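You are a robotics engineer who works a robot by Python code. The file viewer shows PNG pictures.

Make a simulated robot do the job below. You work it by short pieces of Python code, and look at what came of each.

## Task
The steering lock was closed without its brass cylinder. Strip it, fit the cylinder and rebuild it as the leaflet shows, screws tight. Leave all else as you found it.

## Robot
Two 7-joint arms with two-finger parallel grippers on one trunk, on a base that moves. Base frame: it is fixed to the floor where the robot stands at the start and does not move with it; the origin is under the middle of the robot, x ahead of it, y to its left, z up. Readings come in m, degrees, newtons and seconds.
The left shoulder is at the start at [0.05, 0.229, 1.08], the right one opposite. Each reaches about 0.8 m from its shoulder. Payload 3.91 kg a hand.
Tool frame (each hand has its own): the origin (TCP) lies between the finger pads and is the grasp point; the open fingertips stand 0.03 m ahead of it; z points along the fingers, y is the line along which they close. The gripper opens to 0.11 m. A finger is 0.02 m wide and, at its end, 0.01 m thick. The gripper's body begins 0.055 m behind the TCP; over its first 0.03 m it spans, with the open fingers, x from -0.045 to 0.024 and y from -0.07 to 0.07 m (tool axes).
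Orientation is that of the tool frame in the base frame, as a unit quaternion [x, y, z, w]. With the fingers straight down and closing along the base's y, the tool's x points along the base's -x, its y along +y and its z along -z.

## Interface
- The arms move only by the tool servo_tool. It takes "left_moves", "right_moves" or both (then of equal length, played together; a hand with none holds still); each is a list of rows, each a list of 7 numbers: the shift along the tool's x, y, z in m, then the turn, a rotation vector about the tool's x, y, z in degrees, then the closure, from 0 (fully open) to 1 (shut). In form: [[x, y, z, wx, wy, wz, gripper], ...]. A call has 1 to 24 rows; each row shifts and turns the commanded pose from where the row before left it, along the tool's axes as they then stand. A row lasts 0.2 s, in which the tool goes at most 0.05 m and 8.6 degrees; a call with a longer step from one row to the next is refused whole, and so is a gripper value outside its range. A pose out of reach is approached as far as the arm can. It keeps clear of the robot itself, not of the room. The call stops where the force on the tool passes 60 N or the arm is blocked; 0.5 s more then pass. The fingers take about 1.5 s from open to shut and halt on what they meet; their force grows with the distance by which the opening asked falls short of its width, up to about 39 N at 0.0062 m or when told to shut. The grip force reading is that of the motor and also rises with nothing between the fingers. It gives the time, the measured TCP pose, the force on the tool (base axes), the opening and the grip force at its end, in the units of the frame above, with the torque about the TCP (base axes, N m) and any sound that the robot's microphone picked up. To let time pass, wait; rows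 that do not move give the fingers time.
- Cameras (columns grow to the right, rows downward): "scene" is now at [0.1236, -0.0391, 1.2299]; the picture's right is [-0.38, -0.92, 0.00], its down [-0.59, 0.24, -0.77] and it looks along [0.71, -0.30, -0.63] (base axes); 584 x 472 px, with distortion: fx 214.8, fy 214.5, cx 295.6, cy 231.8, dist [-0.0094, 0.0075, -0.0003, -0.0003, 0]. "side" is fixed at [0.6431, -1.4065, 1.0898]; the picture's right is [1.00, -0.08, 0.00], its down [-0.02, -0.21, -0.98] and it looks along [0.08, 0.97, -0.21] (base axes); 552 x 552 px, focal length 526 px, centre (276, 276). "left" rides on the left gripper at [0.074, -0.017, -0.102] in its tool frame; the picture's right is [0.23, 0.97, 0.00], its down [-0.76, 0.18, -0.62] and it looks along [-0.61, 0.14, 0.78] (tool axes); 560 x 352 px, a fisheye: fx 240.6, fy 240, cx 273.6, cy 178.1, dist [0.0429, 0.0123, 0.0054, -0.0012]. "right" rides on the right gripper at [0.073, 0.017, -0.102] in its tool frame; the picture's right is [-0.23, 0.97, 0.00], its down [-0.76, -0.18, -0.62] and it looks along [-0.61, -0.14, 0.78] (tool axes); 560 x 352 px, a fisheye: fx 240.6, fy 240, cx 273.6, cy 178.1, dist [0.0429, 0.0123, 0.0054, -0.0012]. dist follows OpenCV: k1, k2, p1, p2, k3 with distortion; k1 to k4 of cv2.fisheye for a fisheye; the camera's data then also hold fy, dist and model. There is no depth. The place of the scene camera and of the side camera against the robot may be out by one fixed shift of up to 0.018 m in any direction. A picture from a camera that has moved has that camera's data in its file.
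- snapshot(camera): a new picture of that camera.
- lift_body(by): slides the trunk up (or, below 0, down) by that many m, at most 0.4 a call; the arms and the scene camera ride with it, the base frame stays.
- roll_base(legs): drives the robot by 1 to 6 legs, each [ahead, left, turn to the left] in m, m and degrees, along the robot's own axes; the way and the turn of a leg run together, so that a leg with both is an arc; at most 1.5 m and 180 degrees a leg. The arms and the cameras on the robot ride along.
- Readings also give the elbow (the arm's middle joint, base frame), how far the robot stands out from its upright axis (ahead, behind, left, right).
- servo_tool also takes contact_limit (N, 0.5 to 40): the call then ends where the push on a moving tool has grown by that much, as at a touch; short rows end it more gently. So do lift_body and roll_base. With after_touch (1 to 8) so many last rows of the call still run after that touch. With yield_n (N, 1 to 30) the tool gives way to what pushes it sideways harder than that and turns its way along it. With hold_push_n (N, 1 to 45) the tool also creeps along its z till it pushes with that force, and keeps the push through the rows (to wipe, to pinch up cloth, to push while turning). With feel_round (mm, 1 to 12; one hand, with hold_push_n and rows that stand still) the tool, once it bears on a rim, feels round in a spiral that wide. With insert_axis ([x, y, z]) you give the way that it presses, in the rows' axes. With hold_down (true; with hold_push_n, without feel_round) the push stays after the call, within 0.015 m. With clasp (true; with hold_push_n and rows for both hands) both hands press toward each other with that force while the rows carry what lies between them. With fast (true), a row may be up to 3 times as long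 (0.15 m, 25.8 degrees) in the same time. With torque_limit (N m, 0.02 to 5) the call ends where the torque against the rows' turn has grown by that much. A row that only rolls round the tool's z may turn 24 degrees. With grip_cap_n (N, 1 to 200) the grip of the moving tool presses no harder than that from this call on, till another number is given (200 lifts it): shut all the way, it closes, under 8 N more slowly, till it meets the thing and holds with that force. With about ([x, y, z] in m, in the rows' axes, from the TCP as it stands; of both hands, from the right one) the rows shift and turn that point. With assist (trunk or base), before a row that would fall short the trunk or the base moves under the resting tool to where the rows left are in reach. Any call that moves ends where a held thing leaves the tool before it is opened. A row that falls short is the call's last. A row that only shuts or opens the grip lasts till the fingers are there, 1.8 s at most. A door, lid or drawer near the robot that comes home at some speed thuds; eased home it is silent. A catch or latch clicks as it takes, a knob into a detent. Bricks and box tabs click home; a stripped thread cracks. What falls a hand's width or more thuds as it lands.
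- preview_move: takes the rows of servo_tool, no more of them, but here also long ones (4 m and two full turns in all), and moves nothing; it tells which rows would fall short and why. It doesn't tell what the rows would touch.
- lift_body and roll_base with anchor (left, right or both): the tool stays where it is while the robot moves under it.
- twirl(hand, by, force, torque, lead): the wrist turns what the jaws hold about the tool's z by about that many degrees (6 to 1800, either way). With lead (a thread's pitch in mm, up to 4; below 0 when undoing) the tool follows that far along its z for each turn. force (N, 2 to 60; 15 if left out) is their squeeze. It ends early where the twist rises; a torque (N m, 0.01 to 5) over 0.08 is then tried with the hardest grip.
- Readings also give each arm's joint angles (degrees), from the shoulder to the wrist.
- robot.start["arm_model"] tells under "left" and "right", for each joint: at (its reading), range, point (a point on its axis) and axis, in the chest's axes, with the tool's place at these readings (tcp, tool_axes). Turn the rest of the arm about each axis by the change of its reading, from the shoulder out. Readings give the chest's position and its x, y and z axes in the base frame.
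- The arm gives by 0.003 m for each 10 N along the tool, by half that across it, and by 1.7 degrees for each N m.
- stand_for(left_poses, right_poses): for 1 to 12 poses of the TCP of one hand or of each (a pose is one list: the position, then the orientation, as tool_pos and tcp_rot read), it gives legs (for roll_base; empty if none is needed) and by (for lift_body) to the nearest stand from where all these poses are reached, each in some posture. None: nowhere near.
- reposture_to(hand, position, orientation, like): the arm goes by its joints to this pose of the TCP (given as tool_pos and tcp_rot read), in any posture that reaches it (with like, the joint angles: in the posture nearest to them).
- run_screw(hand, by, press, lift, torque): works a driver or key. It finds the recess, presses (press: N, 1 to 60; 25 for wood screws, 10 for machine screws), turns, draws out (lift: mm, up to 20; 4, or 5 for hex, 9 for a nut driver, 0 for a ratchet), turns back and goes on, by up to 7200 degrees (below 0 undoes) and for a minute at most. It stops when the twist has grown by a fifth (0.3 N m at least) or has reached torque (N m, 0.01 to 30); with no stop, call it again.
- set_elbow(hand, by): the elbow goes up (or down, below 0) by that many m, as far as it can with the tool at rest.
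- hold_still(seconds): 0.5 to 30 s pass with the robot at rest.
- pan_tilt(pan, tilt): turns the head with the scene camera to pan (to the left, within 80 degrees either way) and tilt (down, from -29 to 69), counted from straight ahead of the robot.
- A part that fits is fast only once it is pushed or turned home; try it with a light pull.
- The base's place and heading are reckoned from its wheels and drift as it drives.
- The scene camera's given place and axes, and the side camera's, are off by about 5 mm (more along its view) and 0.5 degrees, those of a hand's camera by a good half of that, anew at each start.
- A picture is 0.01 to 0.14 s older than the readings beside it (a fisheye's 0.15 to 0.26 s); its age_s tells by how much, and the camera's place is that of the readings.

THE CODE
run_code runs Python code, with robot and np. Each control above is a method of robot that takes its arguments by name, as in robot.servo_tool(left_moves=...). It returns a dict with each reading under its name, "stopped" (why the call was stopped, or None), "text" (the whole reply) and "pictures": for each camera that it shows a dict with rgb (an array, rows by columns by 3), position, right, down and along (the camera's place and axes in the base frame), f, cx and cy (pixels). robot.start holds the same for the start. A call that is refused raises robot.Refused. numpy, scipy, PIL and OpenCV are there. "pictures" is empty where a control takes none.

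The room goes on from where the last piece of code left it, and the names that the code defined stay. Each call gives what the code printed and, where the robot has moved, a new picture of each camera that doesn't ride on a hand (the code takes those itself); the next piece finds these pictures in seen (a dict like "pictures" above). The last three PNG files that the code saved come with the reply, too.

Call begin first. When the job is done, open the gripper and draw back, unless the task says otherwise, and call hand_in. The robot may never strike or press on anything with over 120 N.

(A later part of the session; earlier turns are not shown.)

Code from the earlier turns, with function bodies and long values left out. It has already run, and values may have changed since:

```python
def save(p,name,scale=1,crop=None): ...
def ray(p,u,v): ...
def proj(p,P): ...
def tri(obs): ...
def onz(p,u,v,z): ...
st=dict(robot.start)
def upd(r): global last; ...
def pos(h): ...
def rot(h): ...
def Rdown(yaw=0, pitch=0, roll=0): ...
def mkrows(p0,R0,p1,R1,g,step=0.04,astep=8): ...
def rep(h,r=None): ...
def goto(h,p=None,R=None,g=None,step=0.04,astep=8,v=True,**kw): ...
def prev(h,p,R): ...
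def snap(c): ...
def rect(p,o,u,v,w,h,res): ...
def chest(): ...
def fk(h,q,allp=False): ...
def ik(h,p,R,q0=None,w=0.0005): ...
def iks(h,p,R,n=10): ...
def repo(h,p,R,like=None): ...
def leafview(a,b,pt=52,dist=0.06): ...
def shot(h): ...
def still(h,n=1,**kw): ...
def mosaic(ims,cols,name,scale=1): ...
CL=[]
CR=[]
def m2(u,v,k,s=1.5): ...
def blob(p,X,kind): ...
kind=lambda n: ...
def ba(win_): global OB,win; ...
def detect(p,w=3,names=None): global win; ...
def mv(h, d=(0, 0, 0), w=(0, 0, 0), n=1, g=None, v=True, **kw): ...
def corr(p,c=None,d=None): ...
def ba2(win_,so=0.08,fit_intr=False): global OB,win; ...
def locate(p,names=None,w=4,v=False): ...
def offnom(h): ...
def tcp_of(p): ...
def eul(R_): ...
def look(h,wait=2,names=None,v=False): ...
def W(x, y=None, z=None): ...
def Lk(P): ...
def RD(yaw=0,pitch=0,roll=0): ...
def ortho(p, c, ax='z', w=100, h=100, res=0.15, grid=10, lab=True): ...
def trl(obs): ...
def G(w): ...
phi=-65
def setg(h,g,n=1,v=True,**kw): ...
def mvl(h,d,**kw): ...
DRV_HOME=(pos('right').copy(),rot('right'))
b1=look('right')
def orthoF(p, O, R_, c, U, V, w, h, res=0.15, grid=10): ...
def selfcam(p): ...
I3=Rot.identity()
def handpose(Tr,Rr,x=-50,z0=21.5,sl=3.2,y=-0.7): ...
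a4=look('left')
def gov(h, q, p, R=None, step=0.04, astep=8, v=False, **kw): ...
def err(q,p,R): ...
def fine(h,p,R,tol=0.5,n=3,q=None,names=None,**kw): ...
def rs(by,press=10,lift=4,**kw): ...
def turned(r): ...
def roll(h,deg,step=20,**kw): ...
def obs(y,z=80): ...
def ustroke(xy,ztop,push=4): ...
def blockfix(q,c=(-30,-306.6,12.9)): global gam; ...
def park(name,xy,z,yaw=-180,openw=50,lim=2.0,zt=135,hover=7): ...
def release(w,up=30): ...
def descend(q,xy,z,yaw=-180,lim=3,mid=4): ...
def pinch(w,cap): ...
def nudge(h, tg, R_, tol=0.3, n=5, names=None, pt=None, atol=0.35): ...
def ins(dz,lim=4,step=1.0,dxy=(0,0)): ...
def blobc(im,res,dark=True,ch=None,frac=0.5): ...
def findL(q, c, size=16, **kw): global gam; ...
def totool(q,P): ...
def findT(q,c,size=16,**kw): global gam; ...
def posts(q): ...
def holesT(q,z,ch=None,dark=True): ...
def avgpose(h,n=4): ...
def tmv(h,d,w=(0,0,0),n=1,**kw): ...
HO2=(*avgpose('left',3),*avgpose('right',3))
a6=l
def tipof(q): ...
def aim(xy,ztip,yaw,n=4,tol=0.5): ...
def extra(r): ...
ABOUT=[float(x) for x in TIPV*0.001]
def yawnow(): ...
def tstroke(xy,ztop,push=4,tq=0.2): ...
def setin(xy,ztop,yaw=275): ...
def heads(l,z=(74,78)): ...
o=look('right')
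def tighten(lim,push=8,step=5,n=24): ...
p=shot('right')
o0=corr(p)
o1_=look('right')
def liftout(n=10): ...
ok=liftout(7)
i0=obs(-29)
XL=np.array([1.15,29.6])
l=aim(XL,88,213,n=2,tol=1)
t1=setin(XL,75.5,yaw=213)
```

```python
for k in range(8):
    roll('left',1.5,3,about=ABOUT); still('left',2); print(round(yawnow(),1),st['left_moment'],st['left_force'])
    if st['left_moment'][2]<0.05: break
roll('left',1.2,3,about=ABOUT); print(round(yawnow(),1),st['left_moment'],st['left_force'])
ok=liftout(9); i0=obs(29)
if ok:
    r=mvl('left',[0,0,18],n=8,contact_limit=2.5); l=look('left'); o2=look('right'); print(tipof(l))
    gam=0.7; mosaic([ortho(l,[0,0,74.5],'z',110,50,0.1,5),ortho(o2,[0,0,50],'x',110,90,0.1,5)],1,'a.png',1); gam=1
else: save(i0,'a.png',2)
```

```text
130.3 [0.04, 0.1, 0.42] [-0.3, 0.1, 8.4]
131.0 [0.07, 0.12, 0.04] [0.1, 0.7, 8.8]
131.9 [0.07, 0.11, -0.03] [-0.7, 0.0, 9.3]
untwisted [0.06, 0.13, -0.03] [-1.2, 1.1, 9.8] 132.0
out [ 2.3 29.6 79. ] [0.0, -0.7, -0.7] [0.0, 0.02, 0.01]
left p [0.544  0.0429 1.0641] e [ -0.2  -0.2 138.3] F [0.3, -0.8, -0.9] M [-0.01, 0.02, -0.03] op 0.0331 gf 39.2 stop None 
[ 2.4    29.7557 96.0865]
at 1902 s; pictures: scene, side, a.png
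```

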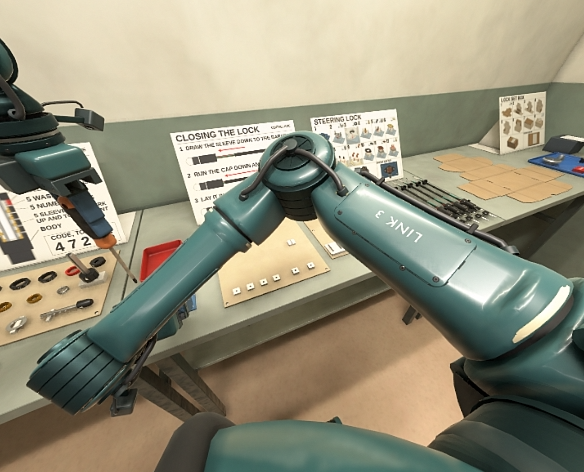

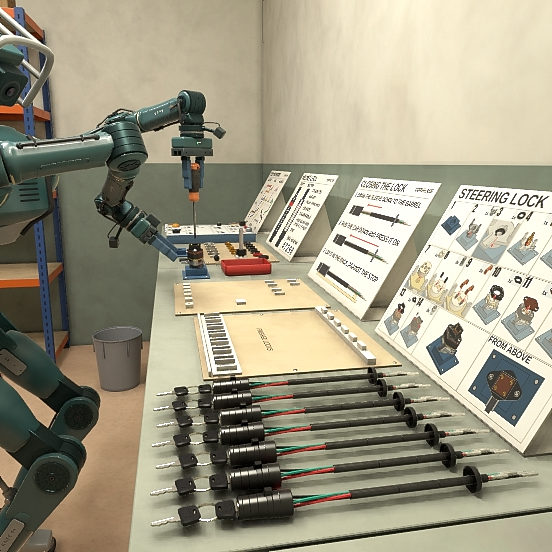

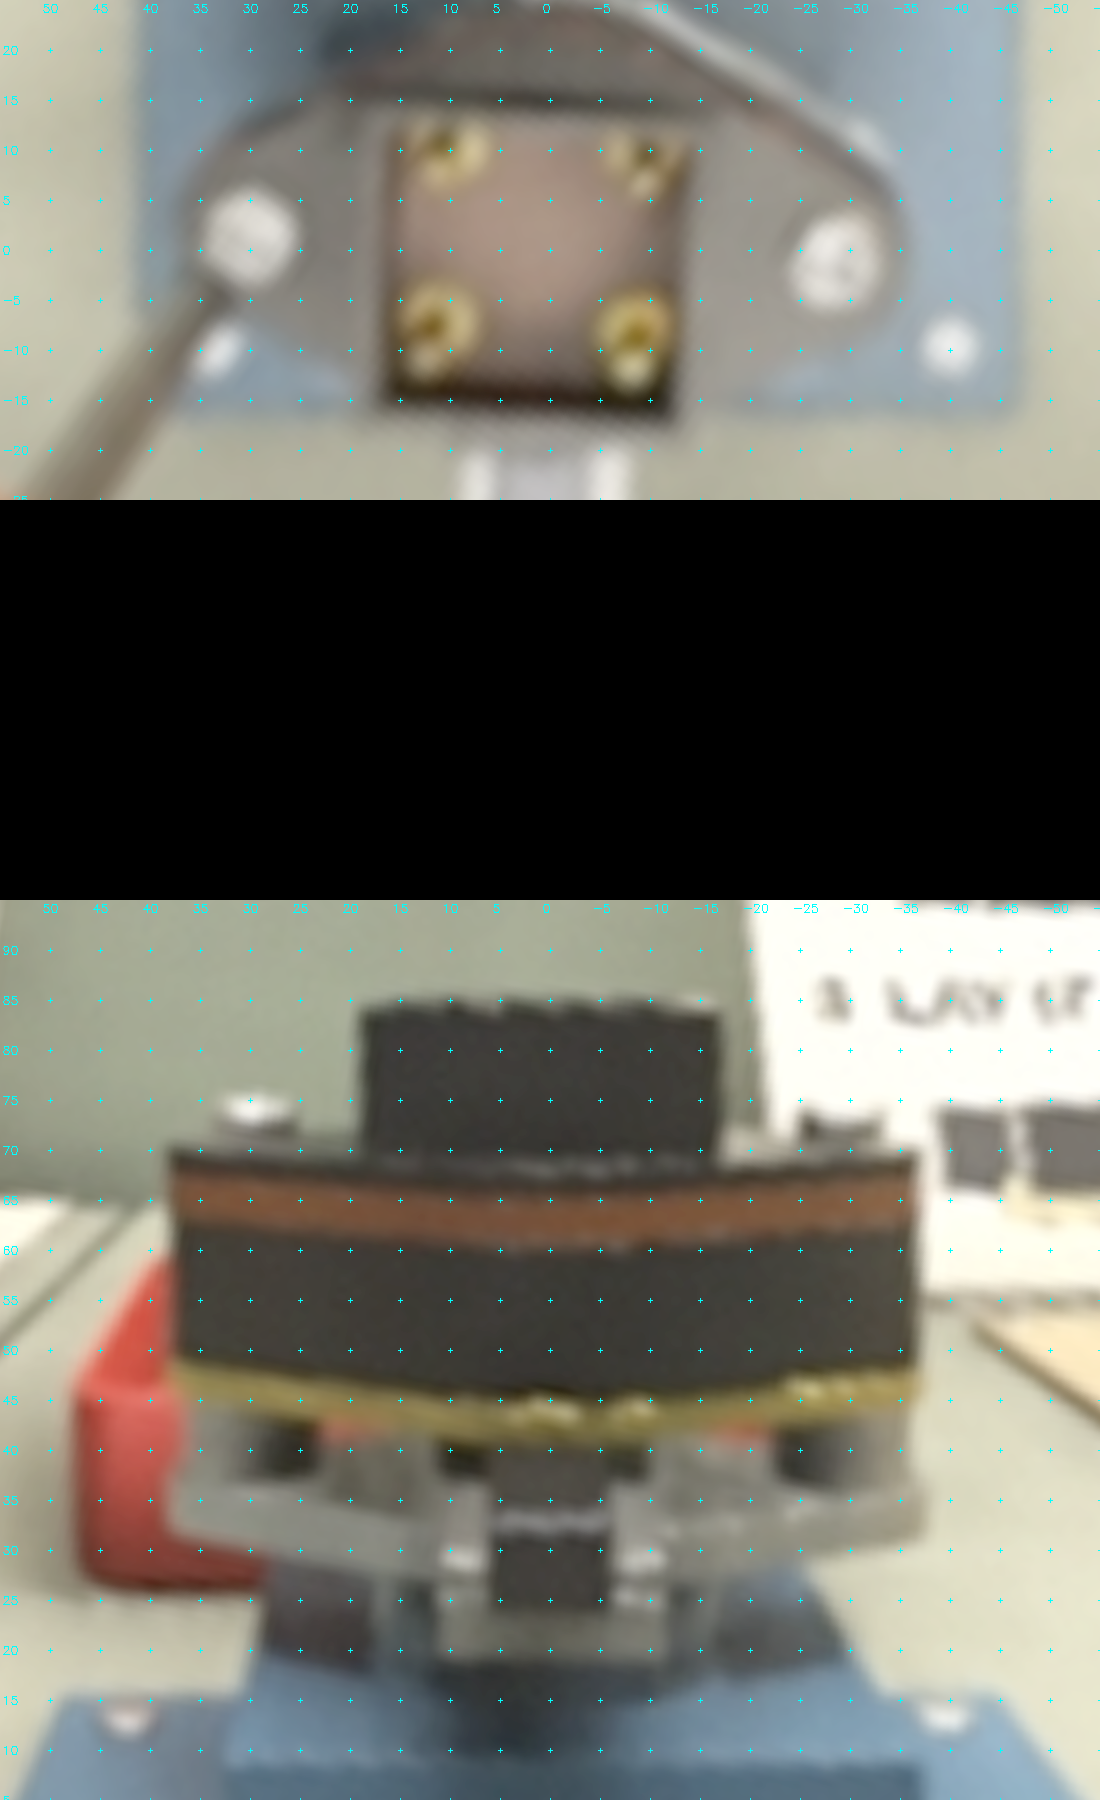

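```python
print([k for k in st if not k.startswith(('left_','right_'))], {k:st[k] for k in st if 'ound' in k or 'hear' in k})
XR=np.array([-1.15,-28.5])
mvl('left',[-3.4,-58.2,0],n=5,v=False)
roll('left',149-yawnow(),24,about=ABOUT)
l=aim(XR,88,149,n=2,tol=1)
t1=setin(XR,75.5,yaw=149); print(t1)
if t1 is not None:
    lg=tighten(0.6,push=7,step=1.2,n=16)
    print(tipof(look('left',1)))
    for k in range(8):
        roll('left',1.5,3,about=ABOUT); still('left',2); print(round(yawnow(),1),st['left_moment'],st['left_force'])
        if st['left_moment'][2]<0.05: break
    roll('left',1.2,3,about=ABOUT)
    ok=liftout(9)
    if ok: r=mvl('left',[0,0,20],n=8,contact_limit=2.5)
save(obs(-29),'a.png',2)
```

```text
['stopped', 'text', 'time_s', 'trunk travel left (down, up)', 'robot x, y, heading', 'stands out', 'chest position', 'chest axes', 'head pan, tilt', 'pictures', 'arm_model', "left joints allow a turn about the tool's z of", "right joints allow a turn about the tool's z of", 'right hand out of reach, approached as far as the arm can', 'turned', 'stopped in row 10 (right hand)', 'stopped in row 8 (left hand)', 'stopped in row 9 (right hand)', 'stopped in row 11 (right hand)', 'stopped in row 12 (right hand)', 'stopped in row 17 (right hand)', 'stopped in row 13 (right hand)', 'stopped in row 7 (right hand)', 'stopped in row 20 (right hand)', 'stopped in row 6 (right hand)', 'stopped in row 22 (right hand)', 'stopped in row 14 (right hand)', 'stopped in row 4 (right hand)', 'stopped in row 9 (left hand)', 'stopped in row 5 (left hand)', 'stopped in row 14 (left hand)'] {}
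aim [ 0.21 -0.24  1.19] [0.17 0.06 0.04] 9 1
aim [-0.17  0.27 -0.17] [0.16 0.13 0.06] 9 3
[ -1.1672 -28.4459  71.8227]
(np.float64(147.9), 0.04, [0.6, 0.4, 6.0], np.float64(70.9), None, None) []
(np.float64(146.9), 0.01, [0.5, 1.4, 6.1], np.float64(70.9), None, None) []
(np.float64(145.6), 0.01, [0.8, 0.2, 5.4], np.float64(70.5), None, None) []
(np.float64(144.3), 0.03, [1.3, -0.4, 5.7], np.float64(70.5), None, None) []
(np.float64(143.3), 0.02, [0.8, -0.4, 5.9], np.float64(70.6), None, None) []
(np.float64(141.9), 0.04, [1.1, -0.6, 6.8], np.float64(70.1), None, None) []
(np.float64(140.8), 0.05, [0.6, 0.3, 5.9], np.float64(70.1), None, None) []
(np.float64(140.3), 0.41, [0.4, -0.2, 5.3], np.float64(70.1), None, None) []
(np.float64(140.1), 0.77, [0.5, -0.2, 7.6], np.float64(70.1), None, None) []
[ -1.0428 -28.2761  71.542 ]
140.3 [0.06, -0.02, 0.32] [-0.6, 0.0, 7.6]
141.4 [0.03, -0.17, 0.01] [0.4, 0.5, 6.6]
untwisted [0.02, -0.05, -0.03] [-0.7, 0.1, 5.8] 142.3
out [ -1.2 -27.8  78.3] [-1.1, -0.2, -1.6] [-0.03, -0.01, -0.01]
left p [ 0.5479 -0.015   1.0664] e [ -0.2  -0.4 148.3] F [-0.3, -0.3, -1.3] M [0.03, 0.0, -0.01] op 0.0331 gf 38.9 stop None
at 1931 s; pictures: scene, side, a.png
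```

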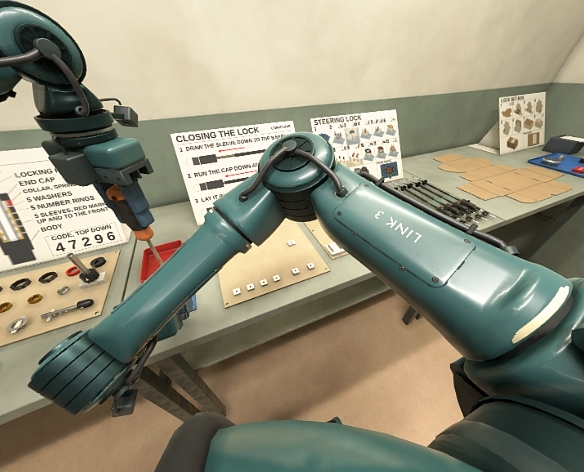

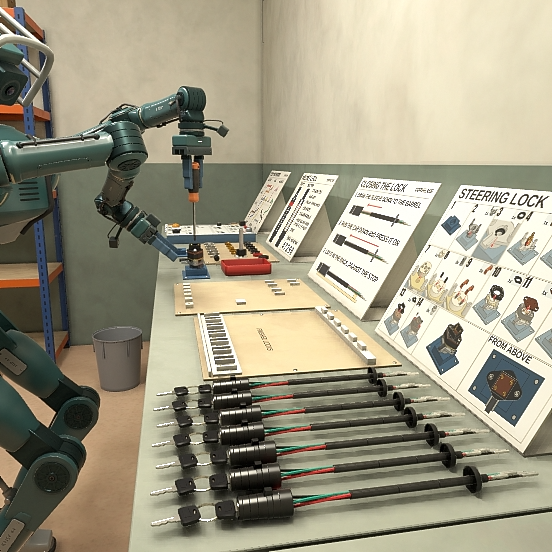

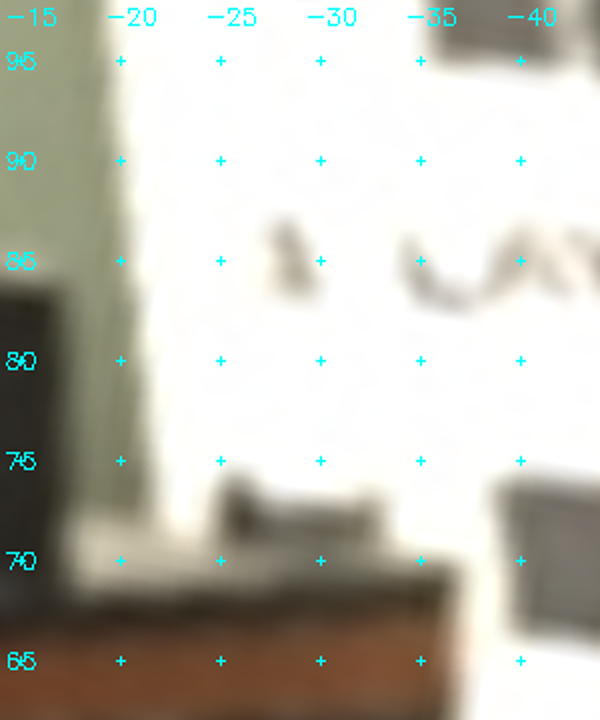

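```python
mvl('left',[0,0,20],n=3,v=False)
goto('right',W(-100,-60,110),RD(-20,40),step=0.015,astep=5,v=False)
goto('right',W(-60,-250,170),RD(-60,10),step=0.025,astep=6,v=False)
goto('right',W(10,-330,260),RD(-150),step=0.03,astep=7)
setg('right',G(56),2,v=False)
goto('left',W(0,20,295),RD(115),step=0.02,astep=6,v=False)
goto('left',W(-10,20,310),RD(phi+180,-45),step=0.02,astep=6)
goto('left',HO2[0],HO2[1],step=0.02,astep=6)
goto('right',HO2[2]+[0,0,0.06],HO2[3],step=0.025,astep=7)
print(st['left_joint angles'],st['right_joint angles'])
q=look('right'); l=look('left')
mosaic([l,q],1,'b.png',2)
```

```text
right p [ 0.5911 -0.3092  1.062 ] e [   0.3   -0.2 -143.9] F [-0.1, -0.6, 0.9] M [-0.05, 0.02, 0.01] op 0.1002 gf 0.1 stop None 
left p [0.5298 0.0357 1.1099] e [ -0.2  45.3 121. ] F [0.3, 0.0, -0.9] M [0.03, 0.03, -0.02] op 0.0331 gf 39.0 stop None 
left p [ 0.5459 -0.0908  1.0103] e [  6.7  86.7 127.6] F [-0.7, 0.1, -0.7] M [0.08, 0.01, -0.02] op 0.0331 gf 39.4 stop None 
right p [ 0.5702 -0.1339  1.0876] e [  0.5  -0.4 120.8] F [-0.7, -0.4, -0.8] M [0.03, 0.0, 0.01] op 0.0562 gf 0.1 stop None 
[74.4, 51.7, -83.0, 116.2, -89.0, 2.8, -11.9] [118.3, 8.1, -98.4, 64.5, -62.4, 98.7, 120.8]
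at 1950 s; pictures: scene, side, b.png
```

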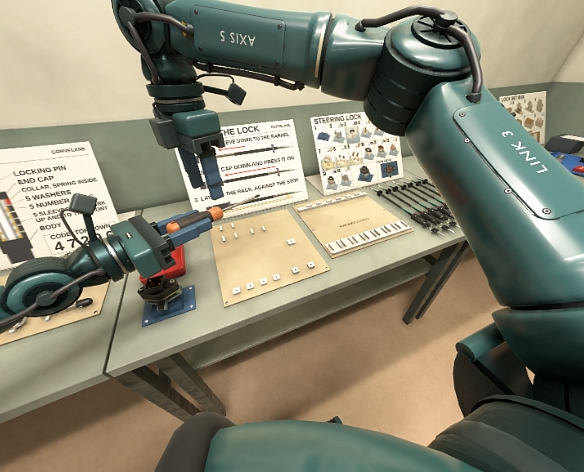

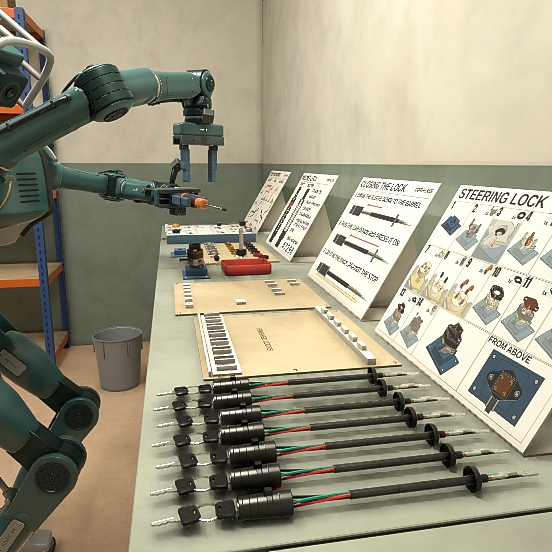

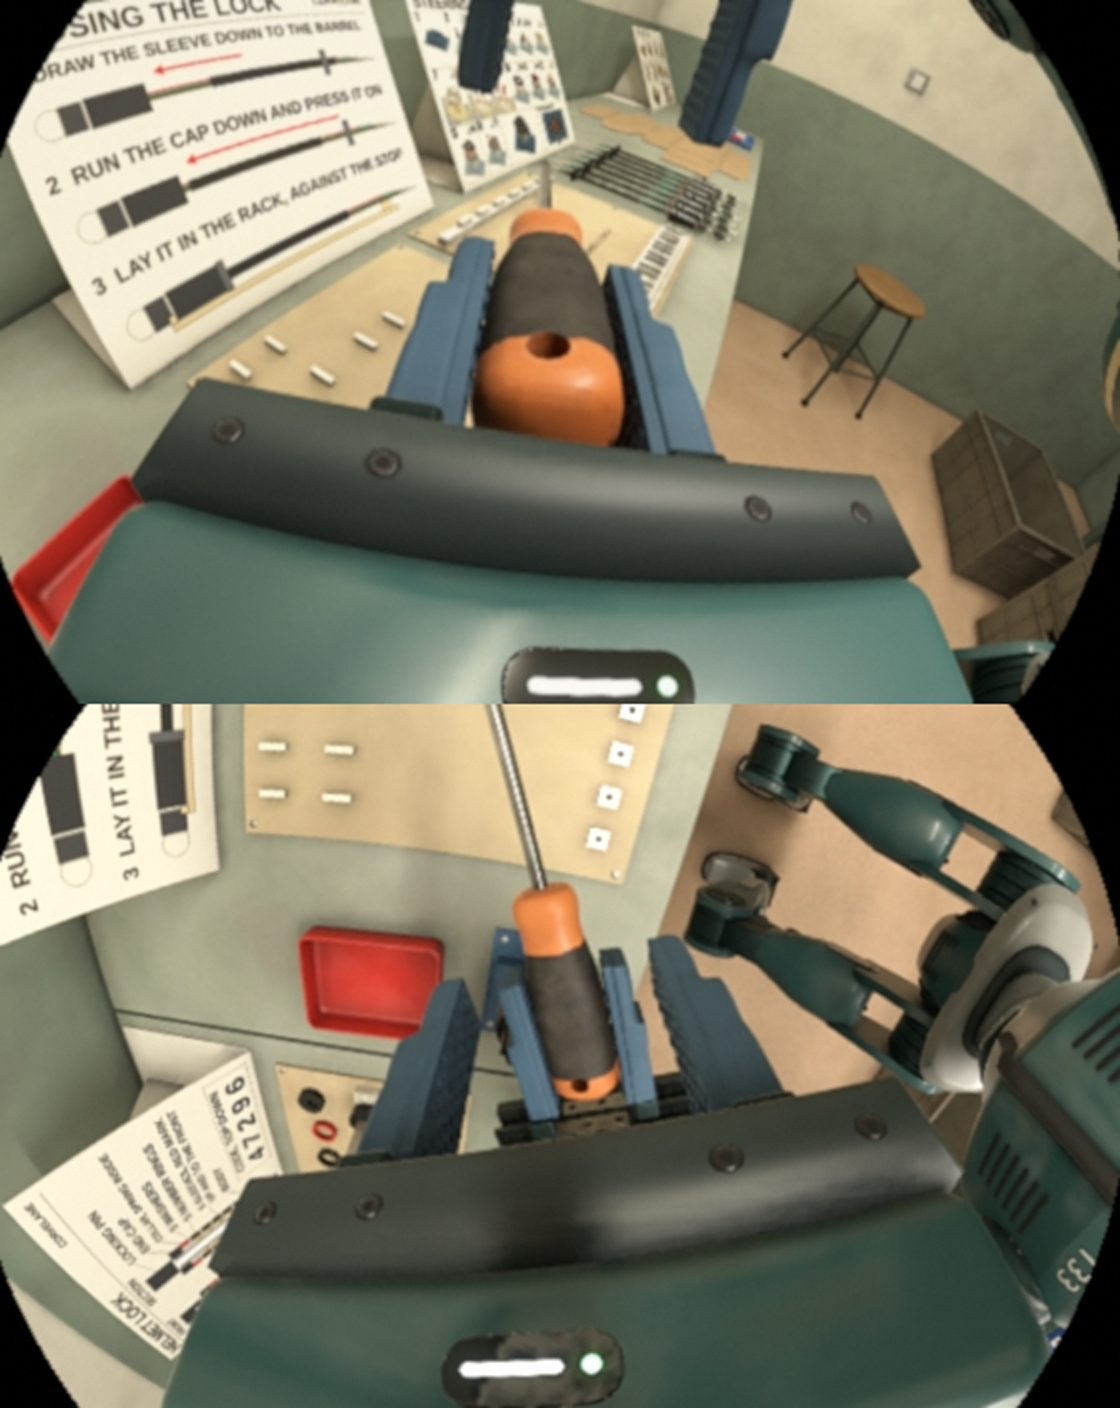

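```python
r=goto('right',HO2[2],HO2[3],step=0.008,contact_limit=3)
q=look('right'); l=look('left')
ims=[orthoF(selfcam(p),np.zeros(3),I3,[20,0,21.5],[0,1,0],[-1,0,0],80,130,0.2,10) for p in (q,b1)]
mosaic(ims,2,'a.png',1.5)
mosaic([orthoF(selfcam(p_),np.zeros(3),I3,[0,0,70],[0,1,0],[0,0,-1],90,200,0.25,10) for p_ in (l,a4)],2,'b.png',1.2)
```

```text
right p [ 0.5696 -0.1319  1.0296] e [  0.1  -0.2 120.9] F [-0.1, -1.0, 1.0] M [0.0, 0.01, -0.03] op 0.0562 gf 0.1 stop None
at 1954 s; pictures: scene, side, a.png, b.png
```

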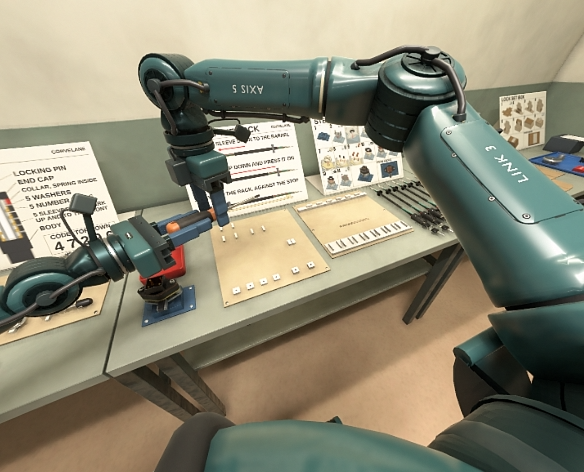

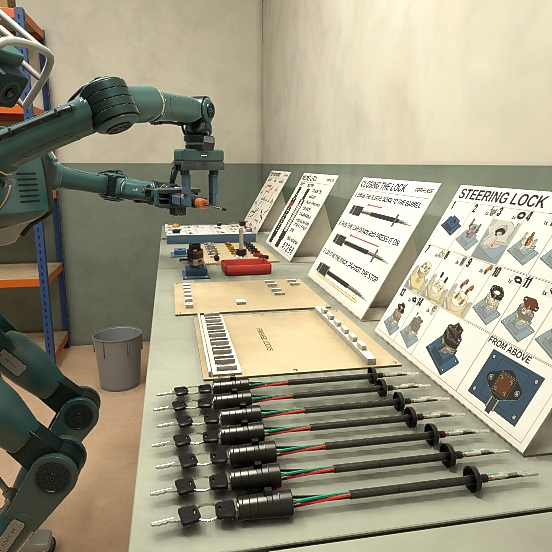

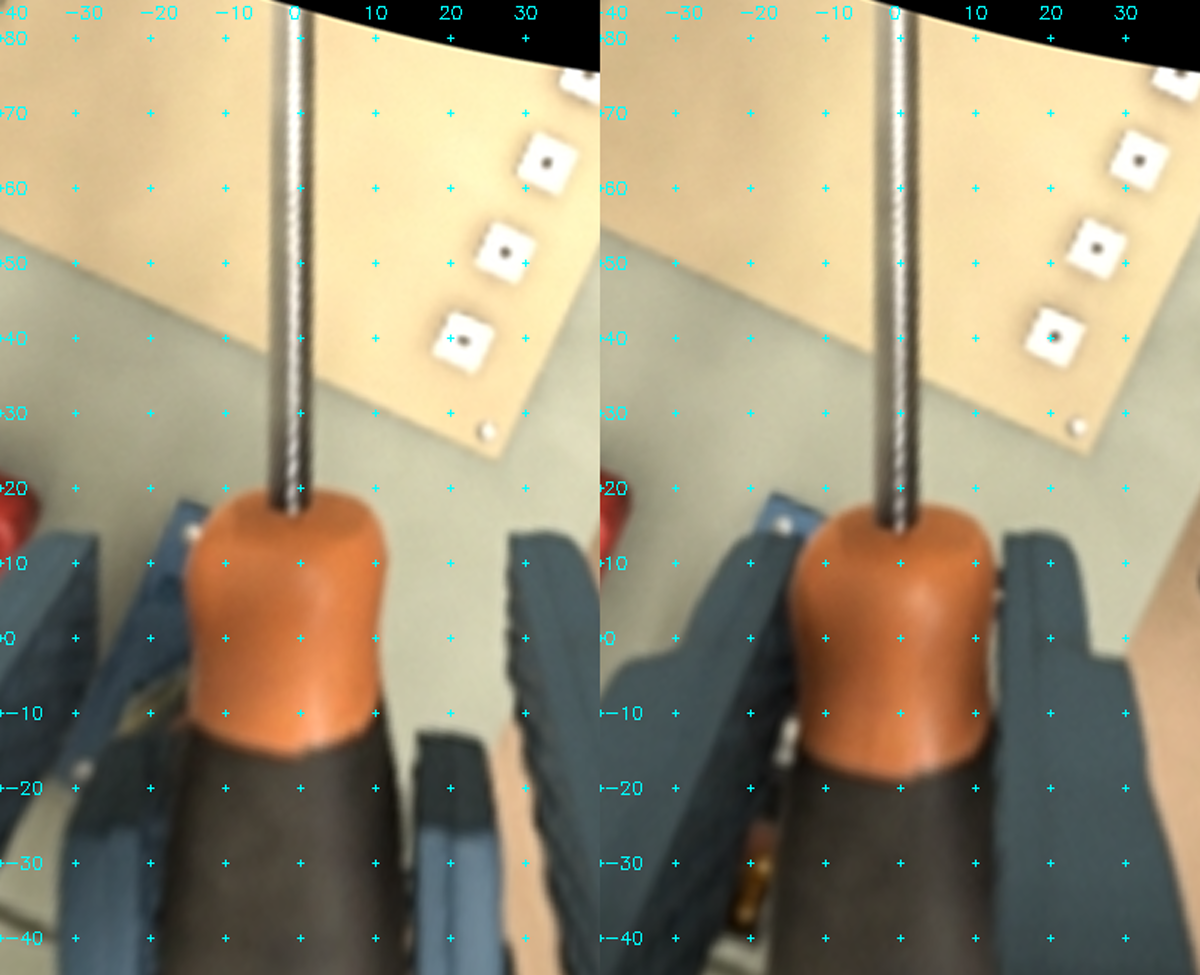

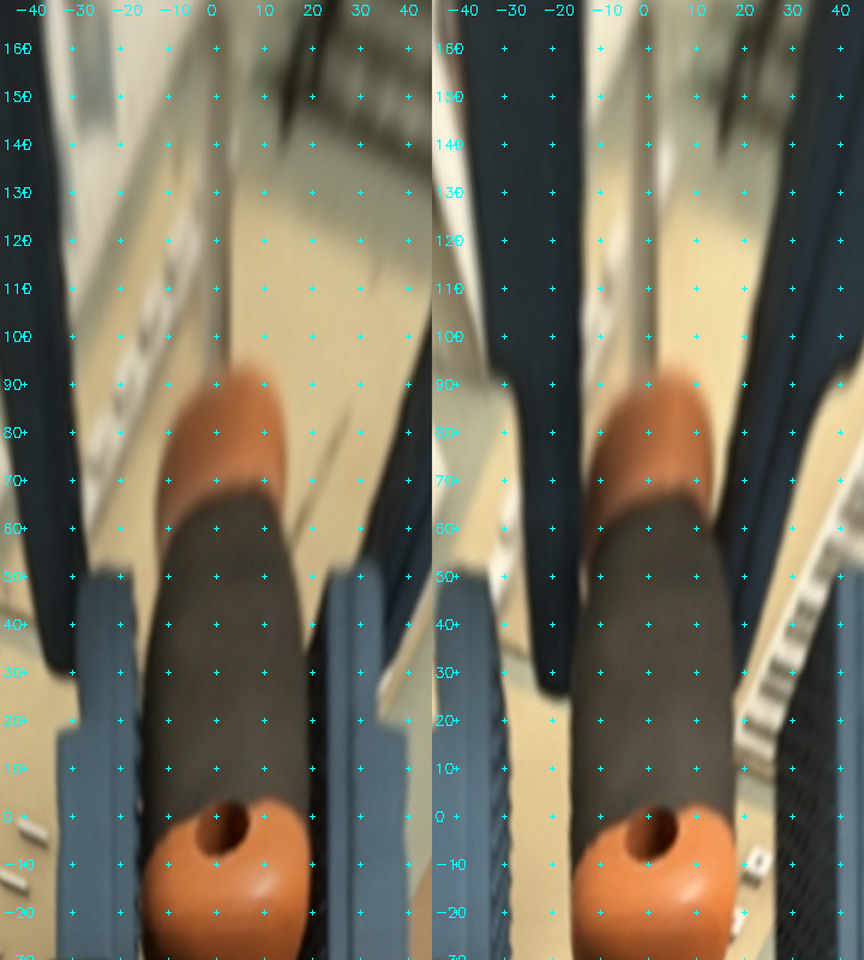

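```python
tmv('right',[0.9,-1.1,2.0])
q=look('right'); i0=orthoF(selfcam(q),np.zeros(3),I3,[20,0,21.5],[0,1,0],[-1,0,0],80,130,0.2,10)
setg('right',G(32),1,v=False); setg('right',1.0,3,grip_cap_n=200); rep('left')
assert 0.024<st['right_opening']<0.029
setg('left',G(38),1,v=False); setg('left',G(62),2)
r=tmv('left',[0,0,-110],n=10,contact_limit=4); rep('left')
q=look('right'); i1=orthoF(selfcam(q),np.zeros(3),I3,[20,0,21.5],[0,1,0],[-1,0,0],80,130,0.2,10)
mosaic([i0,i1,ims[1]],3,'a.png',1.4)
```

```text
right p [ 0.5705 -0.1331  1.0279] e [ -0.4   0.  120.9] F [-0.2, -0.2, -0.5] M [-0.01, -0.03, -0.01] op 0.0264 gf 39.5 stop None 
left p [ 0.5454 -0.0903  1.0094] e [  3.1  86.7 123.8] F [-1.2, 1.2, -0.8] M [0.06, -0.01, -0.05] op 0.0329 gf 39.3 stop None 
left p [ 0.5456 -0.0903  1.0096] e [  2.4  87.  123.1] F [-0.2, -0.9, 0.0] M [0.0, 0.0, -0.01] op 0.0617 gf 0.0 stop None 
left p [0.4898 0.0038 1.0157] e [  2.4  86.8 123.2] F [0.2, 0.1, -0.1] M [0.0, 0.02, 0.01] op 0.0617 gf 0.1 stop None
at 1964 s; pictures: scene, side, a.png
```

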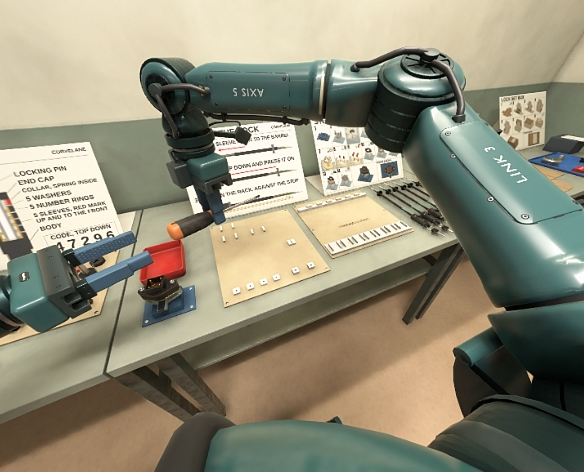

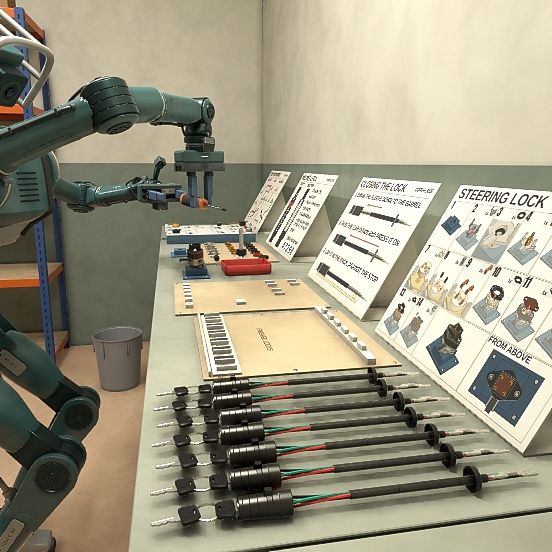

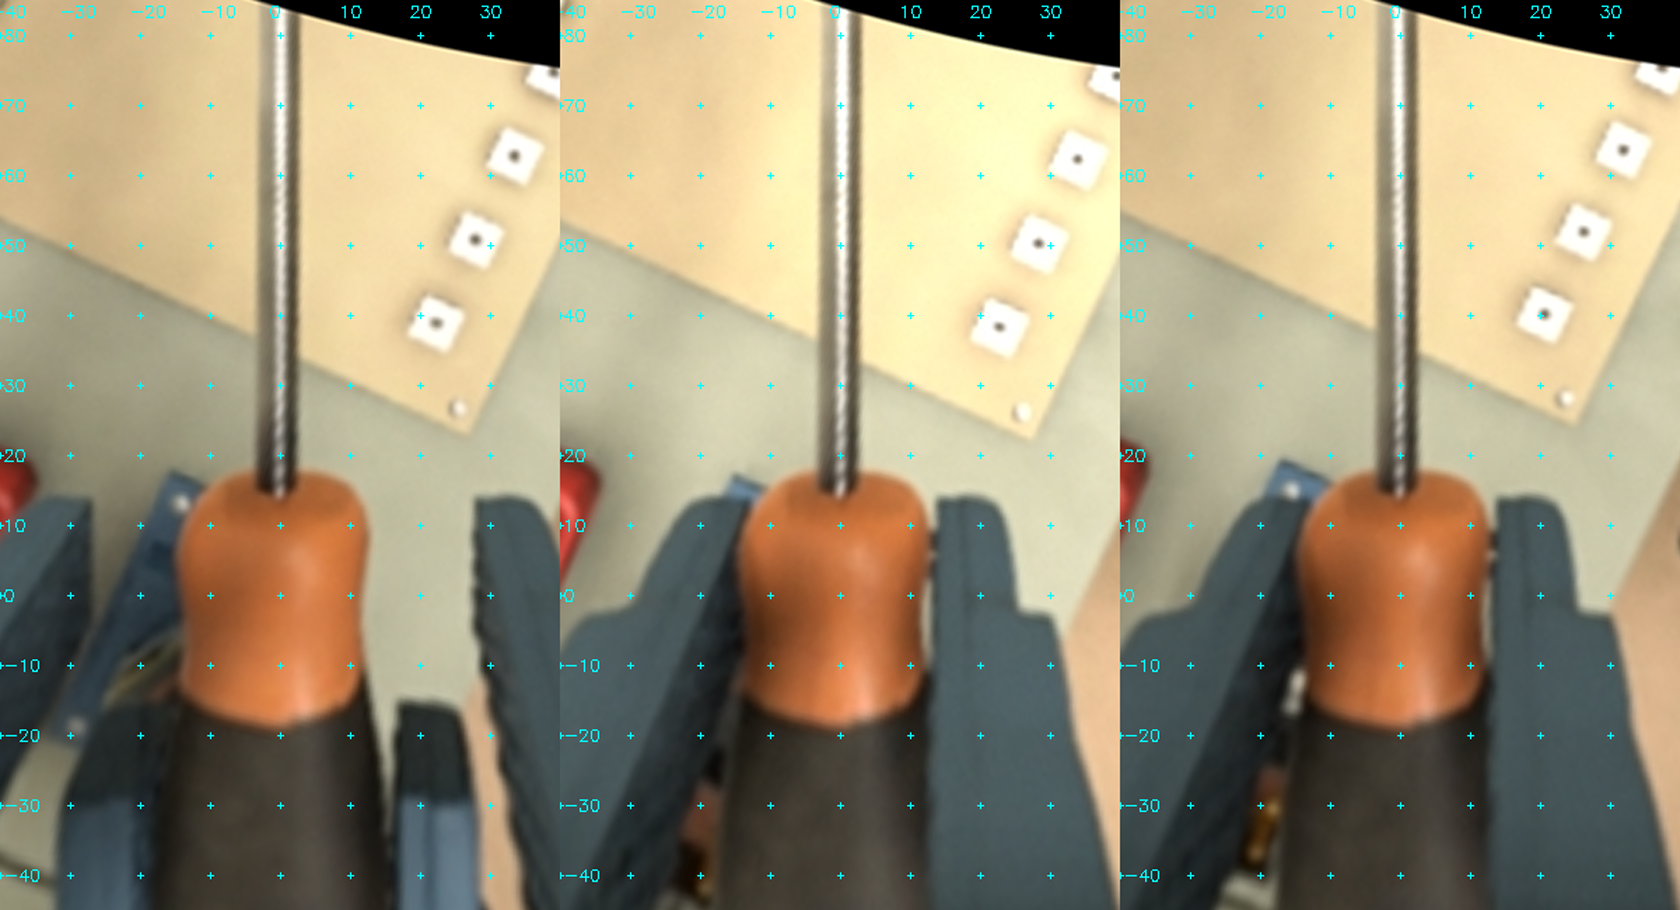

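```python
goto('right',W(10,-300,230),RD(-190),step=0.03,v=False)
goto('right',W(-40,-520,200),RD(-100),step=0.03,v=False)
goto('right',DRV_HOME[0]+[0,0,0.05],DRV_HOME[1],step=0.025,v=False)
goto('right',DRV_HOME[0]+[0,0,0.010],DRV_HOME[1],step=0.01)
q=look('right'); d=Lk(DRV_HOME[0])-Lk(q['T']); print(d)
r=mvl('right',[d[0]-0.5,d[1],-13],n=13,contact_limit=2.5)
q=look('right',3); print(Lk(q['T']),st['right_mean force'])
save(q,'b.png',2)
```

```text
right p [ 0.5433 -0.5761  0.845 ] e [ -0.2  -0.1 -83.8] F [-1.1, 0.4, -0.9] M [-0.03, 0.0, 0.01] op 0.0264 gf 39.2 stop None 
[  0.3006   0.622  -11.5299]
right p [ 0.5432 -0.5766  0.8333] e [ -0.2  -0.1 -83.8] F [1.0, 0.3, -0.1] M [0.02, 0.01, 0.0] op 0.0264 gf 39.0 stop stopped in row 13 (right hand): the force on the tool changed by as much as was asked; the commanded pose now lies on the row's line, as far along as the tool got 
[ -64.6987 -589.8496   33.7845] [-0.38, -0.29, 0.27]
at 1977 s; pictures: scene, side, b.png
```

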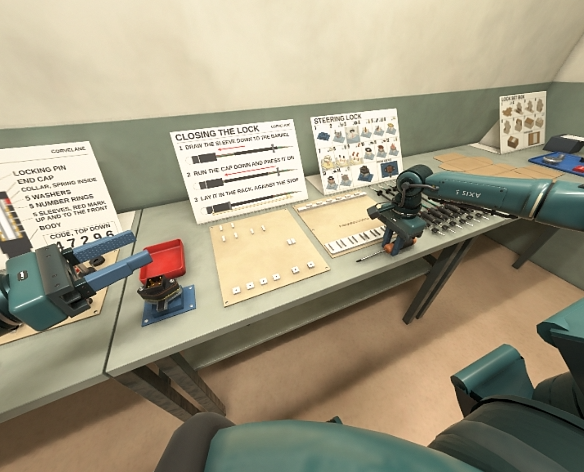

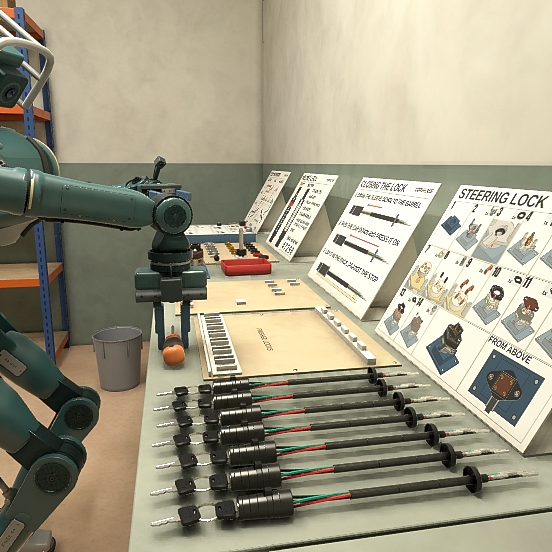

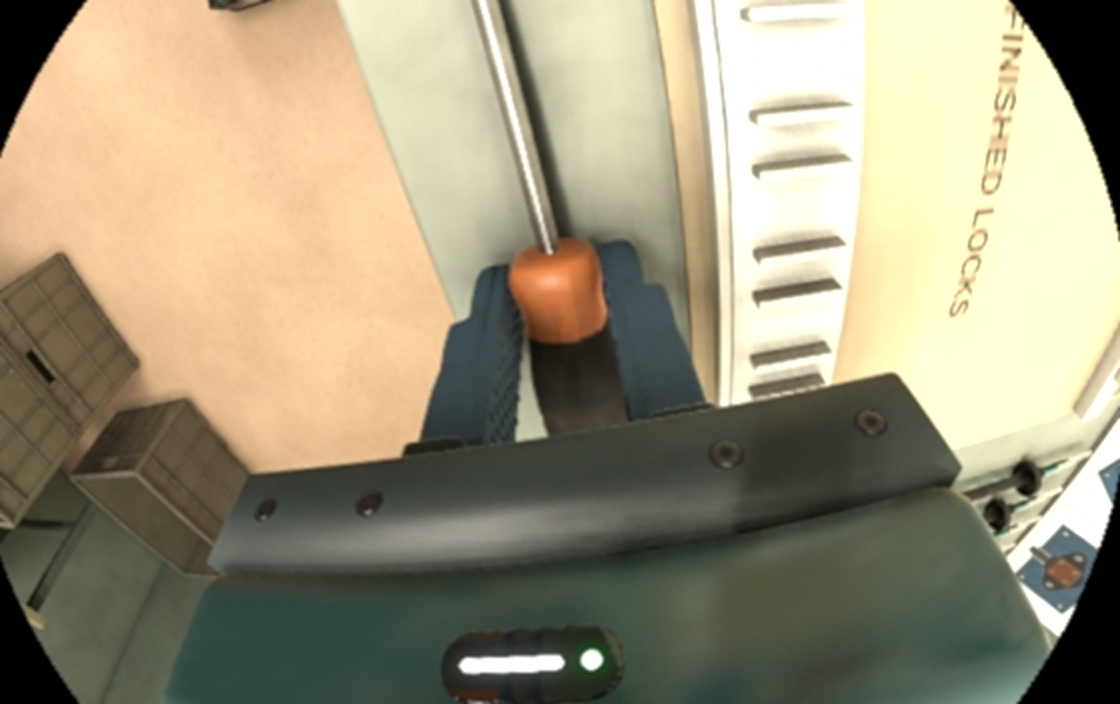

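```python
setg('right',G(31),3,v=False); still('right',4); setg('right',G(46),3,v=False); still('right',4)
mvl('right',[0,0,60],n=6,v=False); still('right',6)
q=look('right'); a=ortho(q,[-66,-580,16],'z',200,80,0.2,10)
goto('right',W(-60,-560,180),RD(-90),step=0.03)
goto('left',W(-80,160,260),RD(100,-45),step=0.025,astep=6)
setg('left',0.0,2,v=False); setg('right',0.0,2,v=False)
q=look('right'); b=ortho(q,[-66,-580,16],'z',200,80,0.2,10)
mosaic([a,b],1,'a.png',1.4)
```

```text
right p [ 0.5447 -0.5454  0.9807] e [ -0.2   0.  -83.8] F [-0.1, -0.6, 0.1] M [0.03, -0.02, 0.0] op 0.0463 gf 0.0 stop None 
left p [0.4481 0.1652 1.0602] e [  0.   45.1 105.9] F [-0.5, -0.8, 0.1] M [0.01, 0.0, -0.03] op 0.0617 gf 0.0 stop None
at 1992 s; pictures: scene, side, a.png
```

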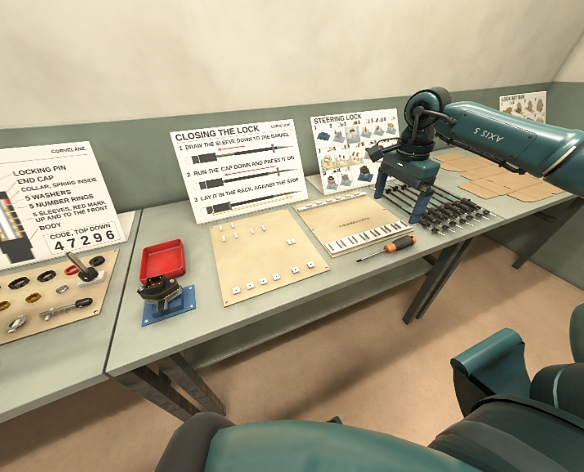

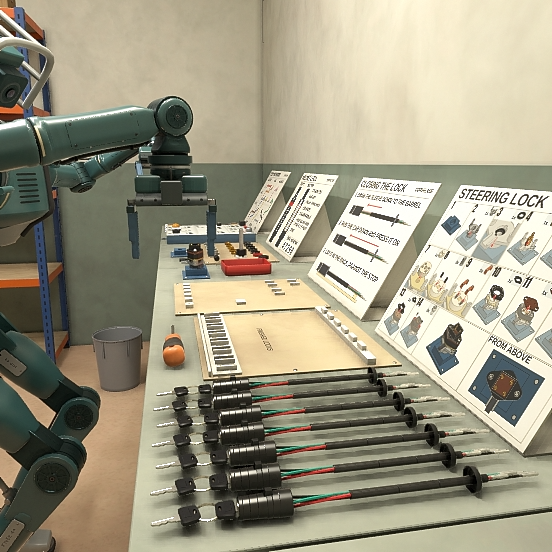

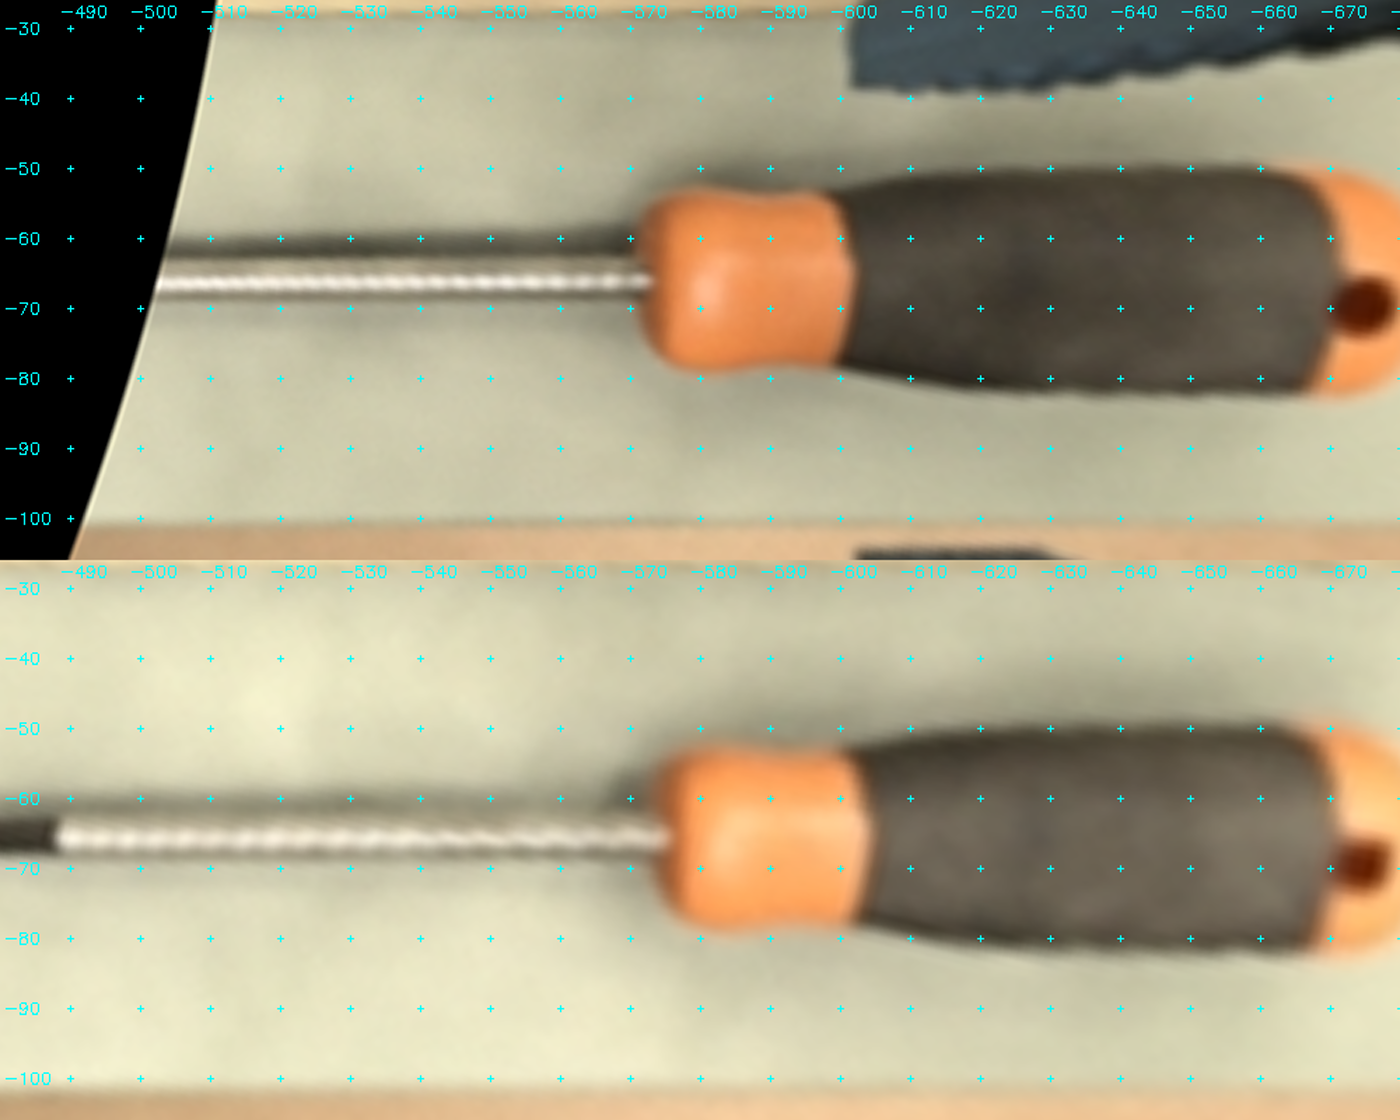

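```python
goto('right',W(-40,-200,190),RD(-140),step=0.035,v=False)
goto('right',W(-60,5,140),RD(-180),step=0.03,v=False)
q=look('right'); print(q['n'],Lk(q['position']))
early=[p for p in CR+CL]
for p in early: print(p['h'],Lk(p['position']).round(0))
best=sorted(early,key=lambda p:np.linalg.norm(np.array(p['position'])-q['position']))[0]
e0=corr(best)
gam=0.7
mosaic([ortho(q,[-10,0,35],'z',120,130,0.15,10),ortho(e0,[-10,0,35],'z',120,130,0.15,10)],2,'a.png',1.15); gam=1
save(q,'b.png',2.4)
```

```text
8 [ 14.2711  -7.5621 242.6823]
right [ -97. -247.  253.]
right [-87. -87. 242.]
right [-87.  15. 246.]
right [-37.  68. 253.]
right [ 20.  76. 243.]
right [ 80.  32. 253.]
right [ 87. -36. 243.]
right [ 20. -36. 277.]
right [  15. -120.  247.]
right [-53. -68. 255.]
left [-88. -20. 262.]
left [-48. -76. 248.]
left [ 14. -99. 252.]
left [ 76. -59. 263.]
left [ 88.   9. 254.]
left [ 19.  24. 286.]
left [ 18. 109. 255.]
left [-46.  74. 259.]
left [-36.  16. 256.]
at 1997 s; pictures: scene, side, a.png, b.png
```

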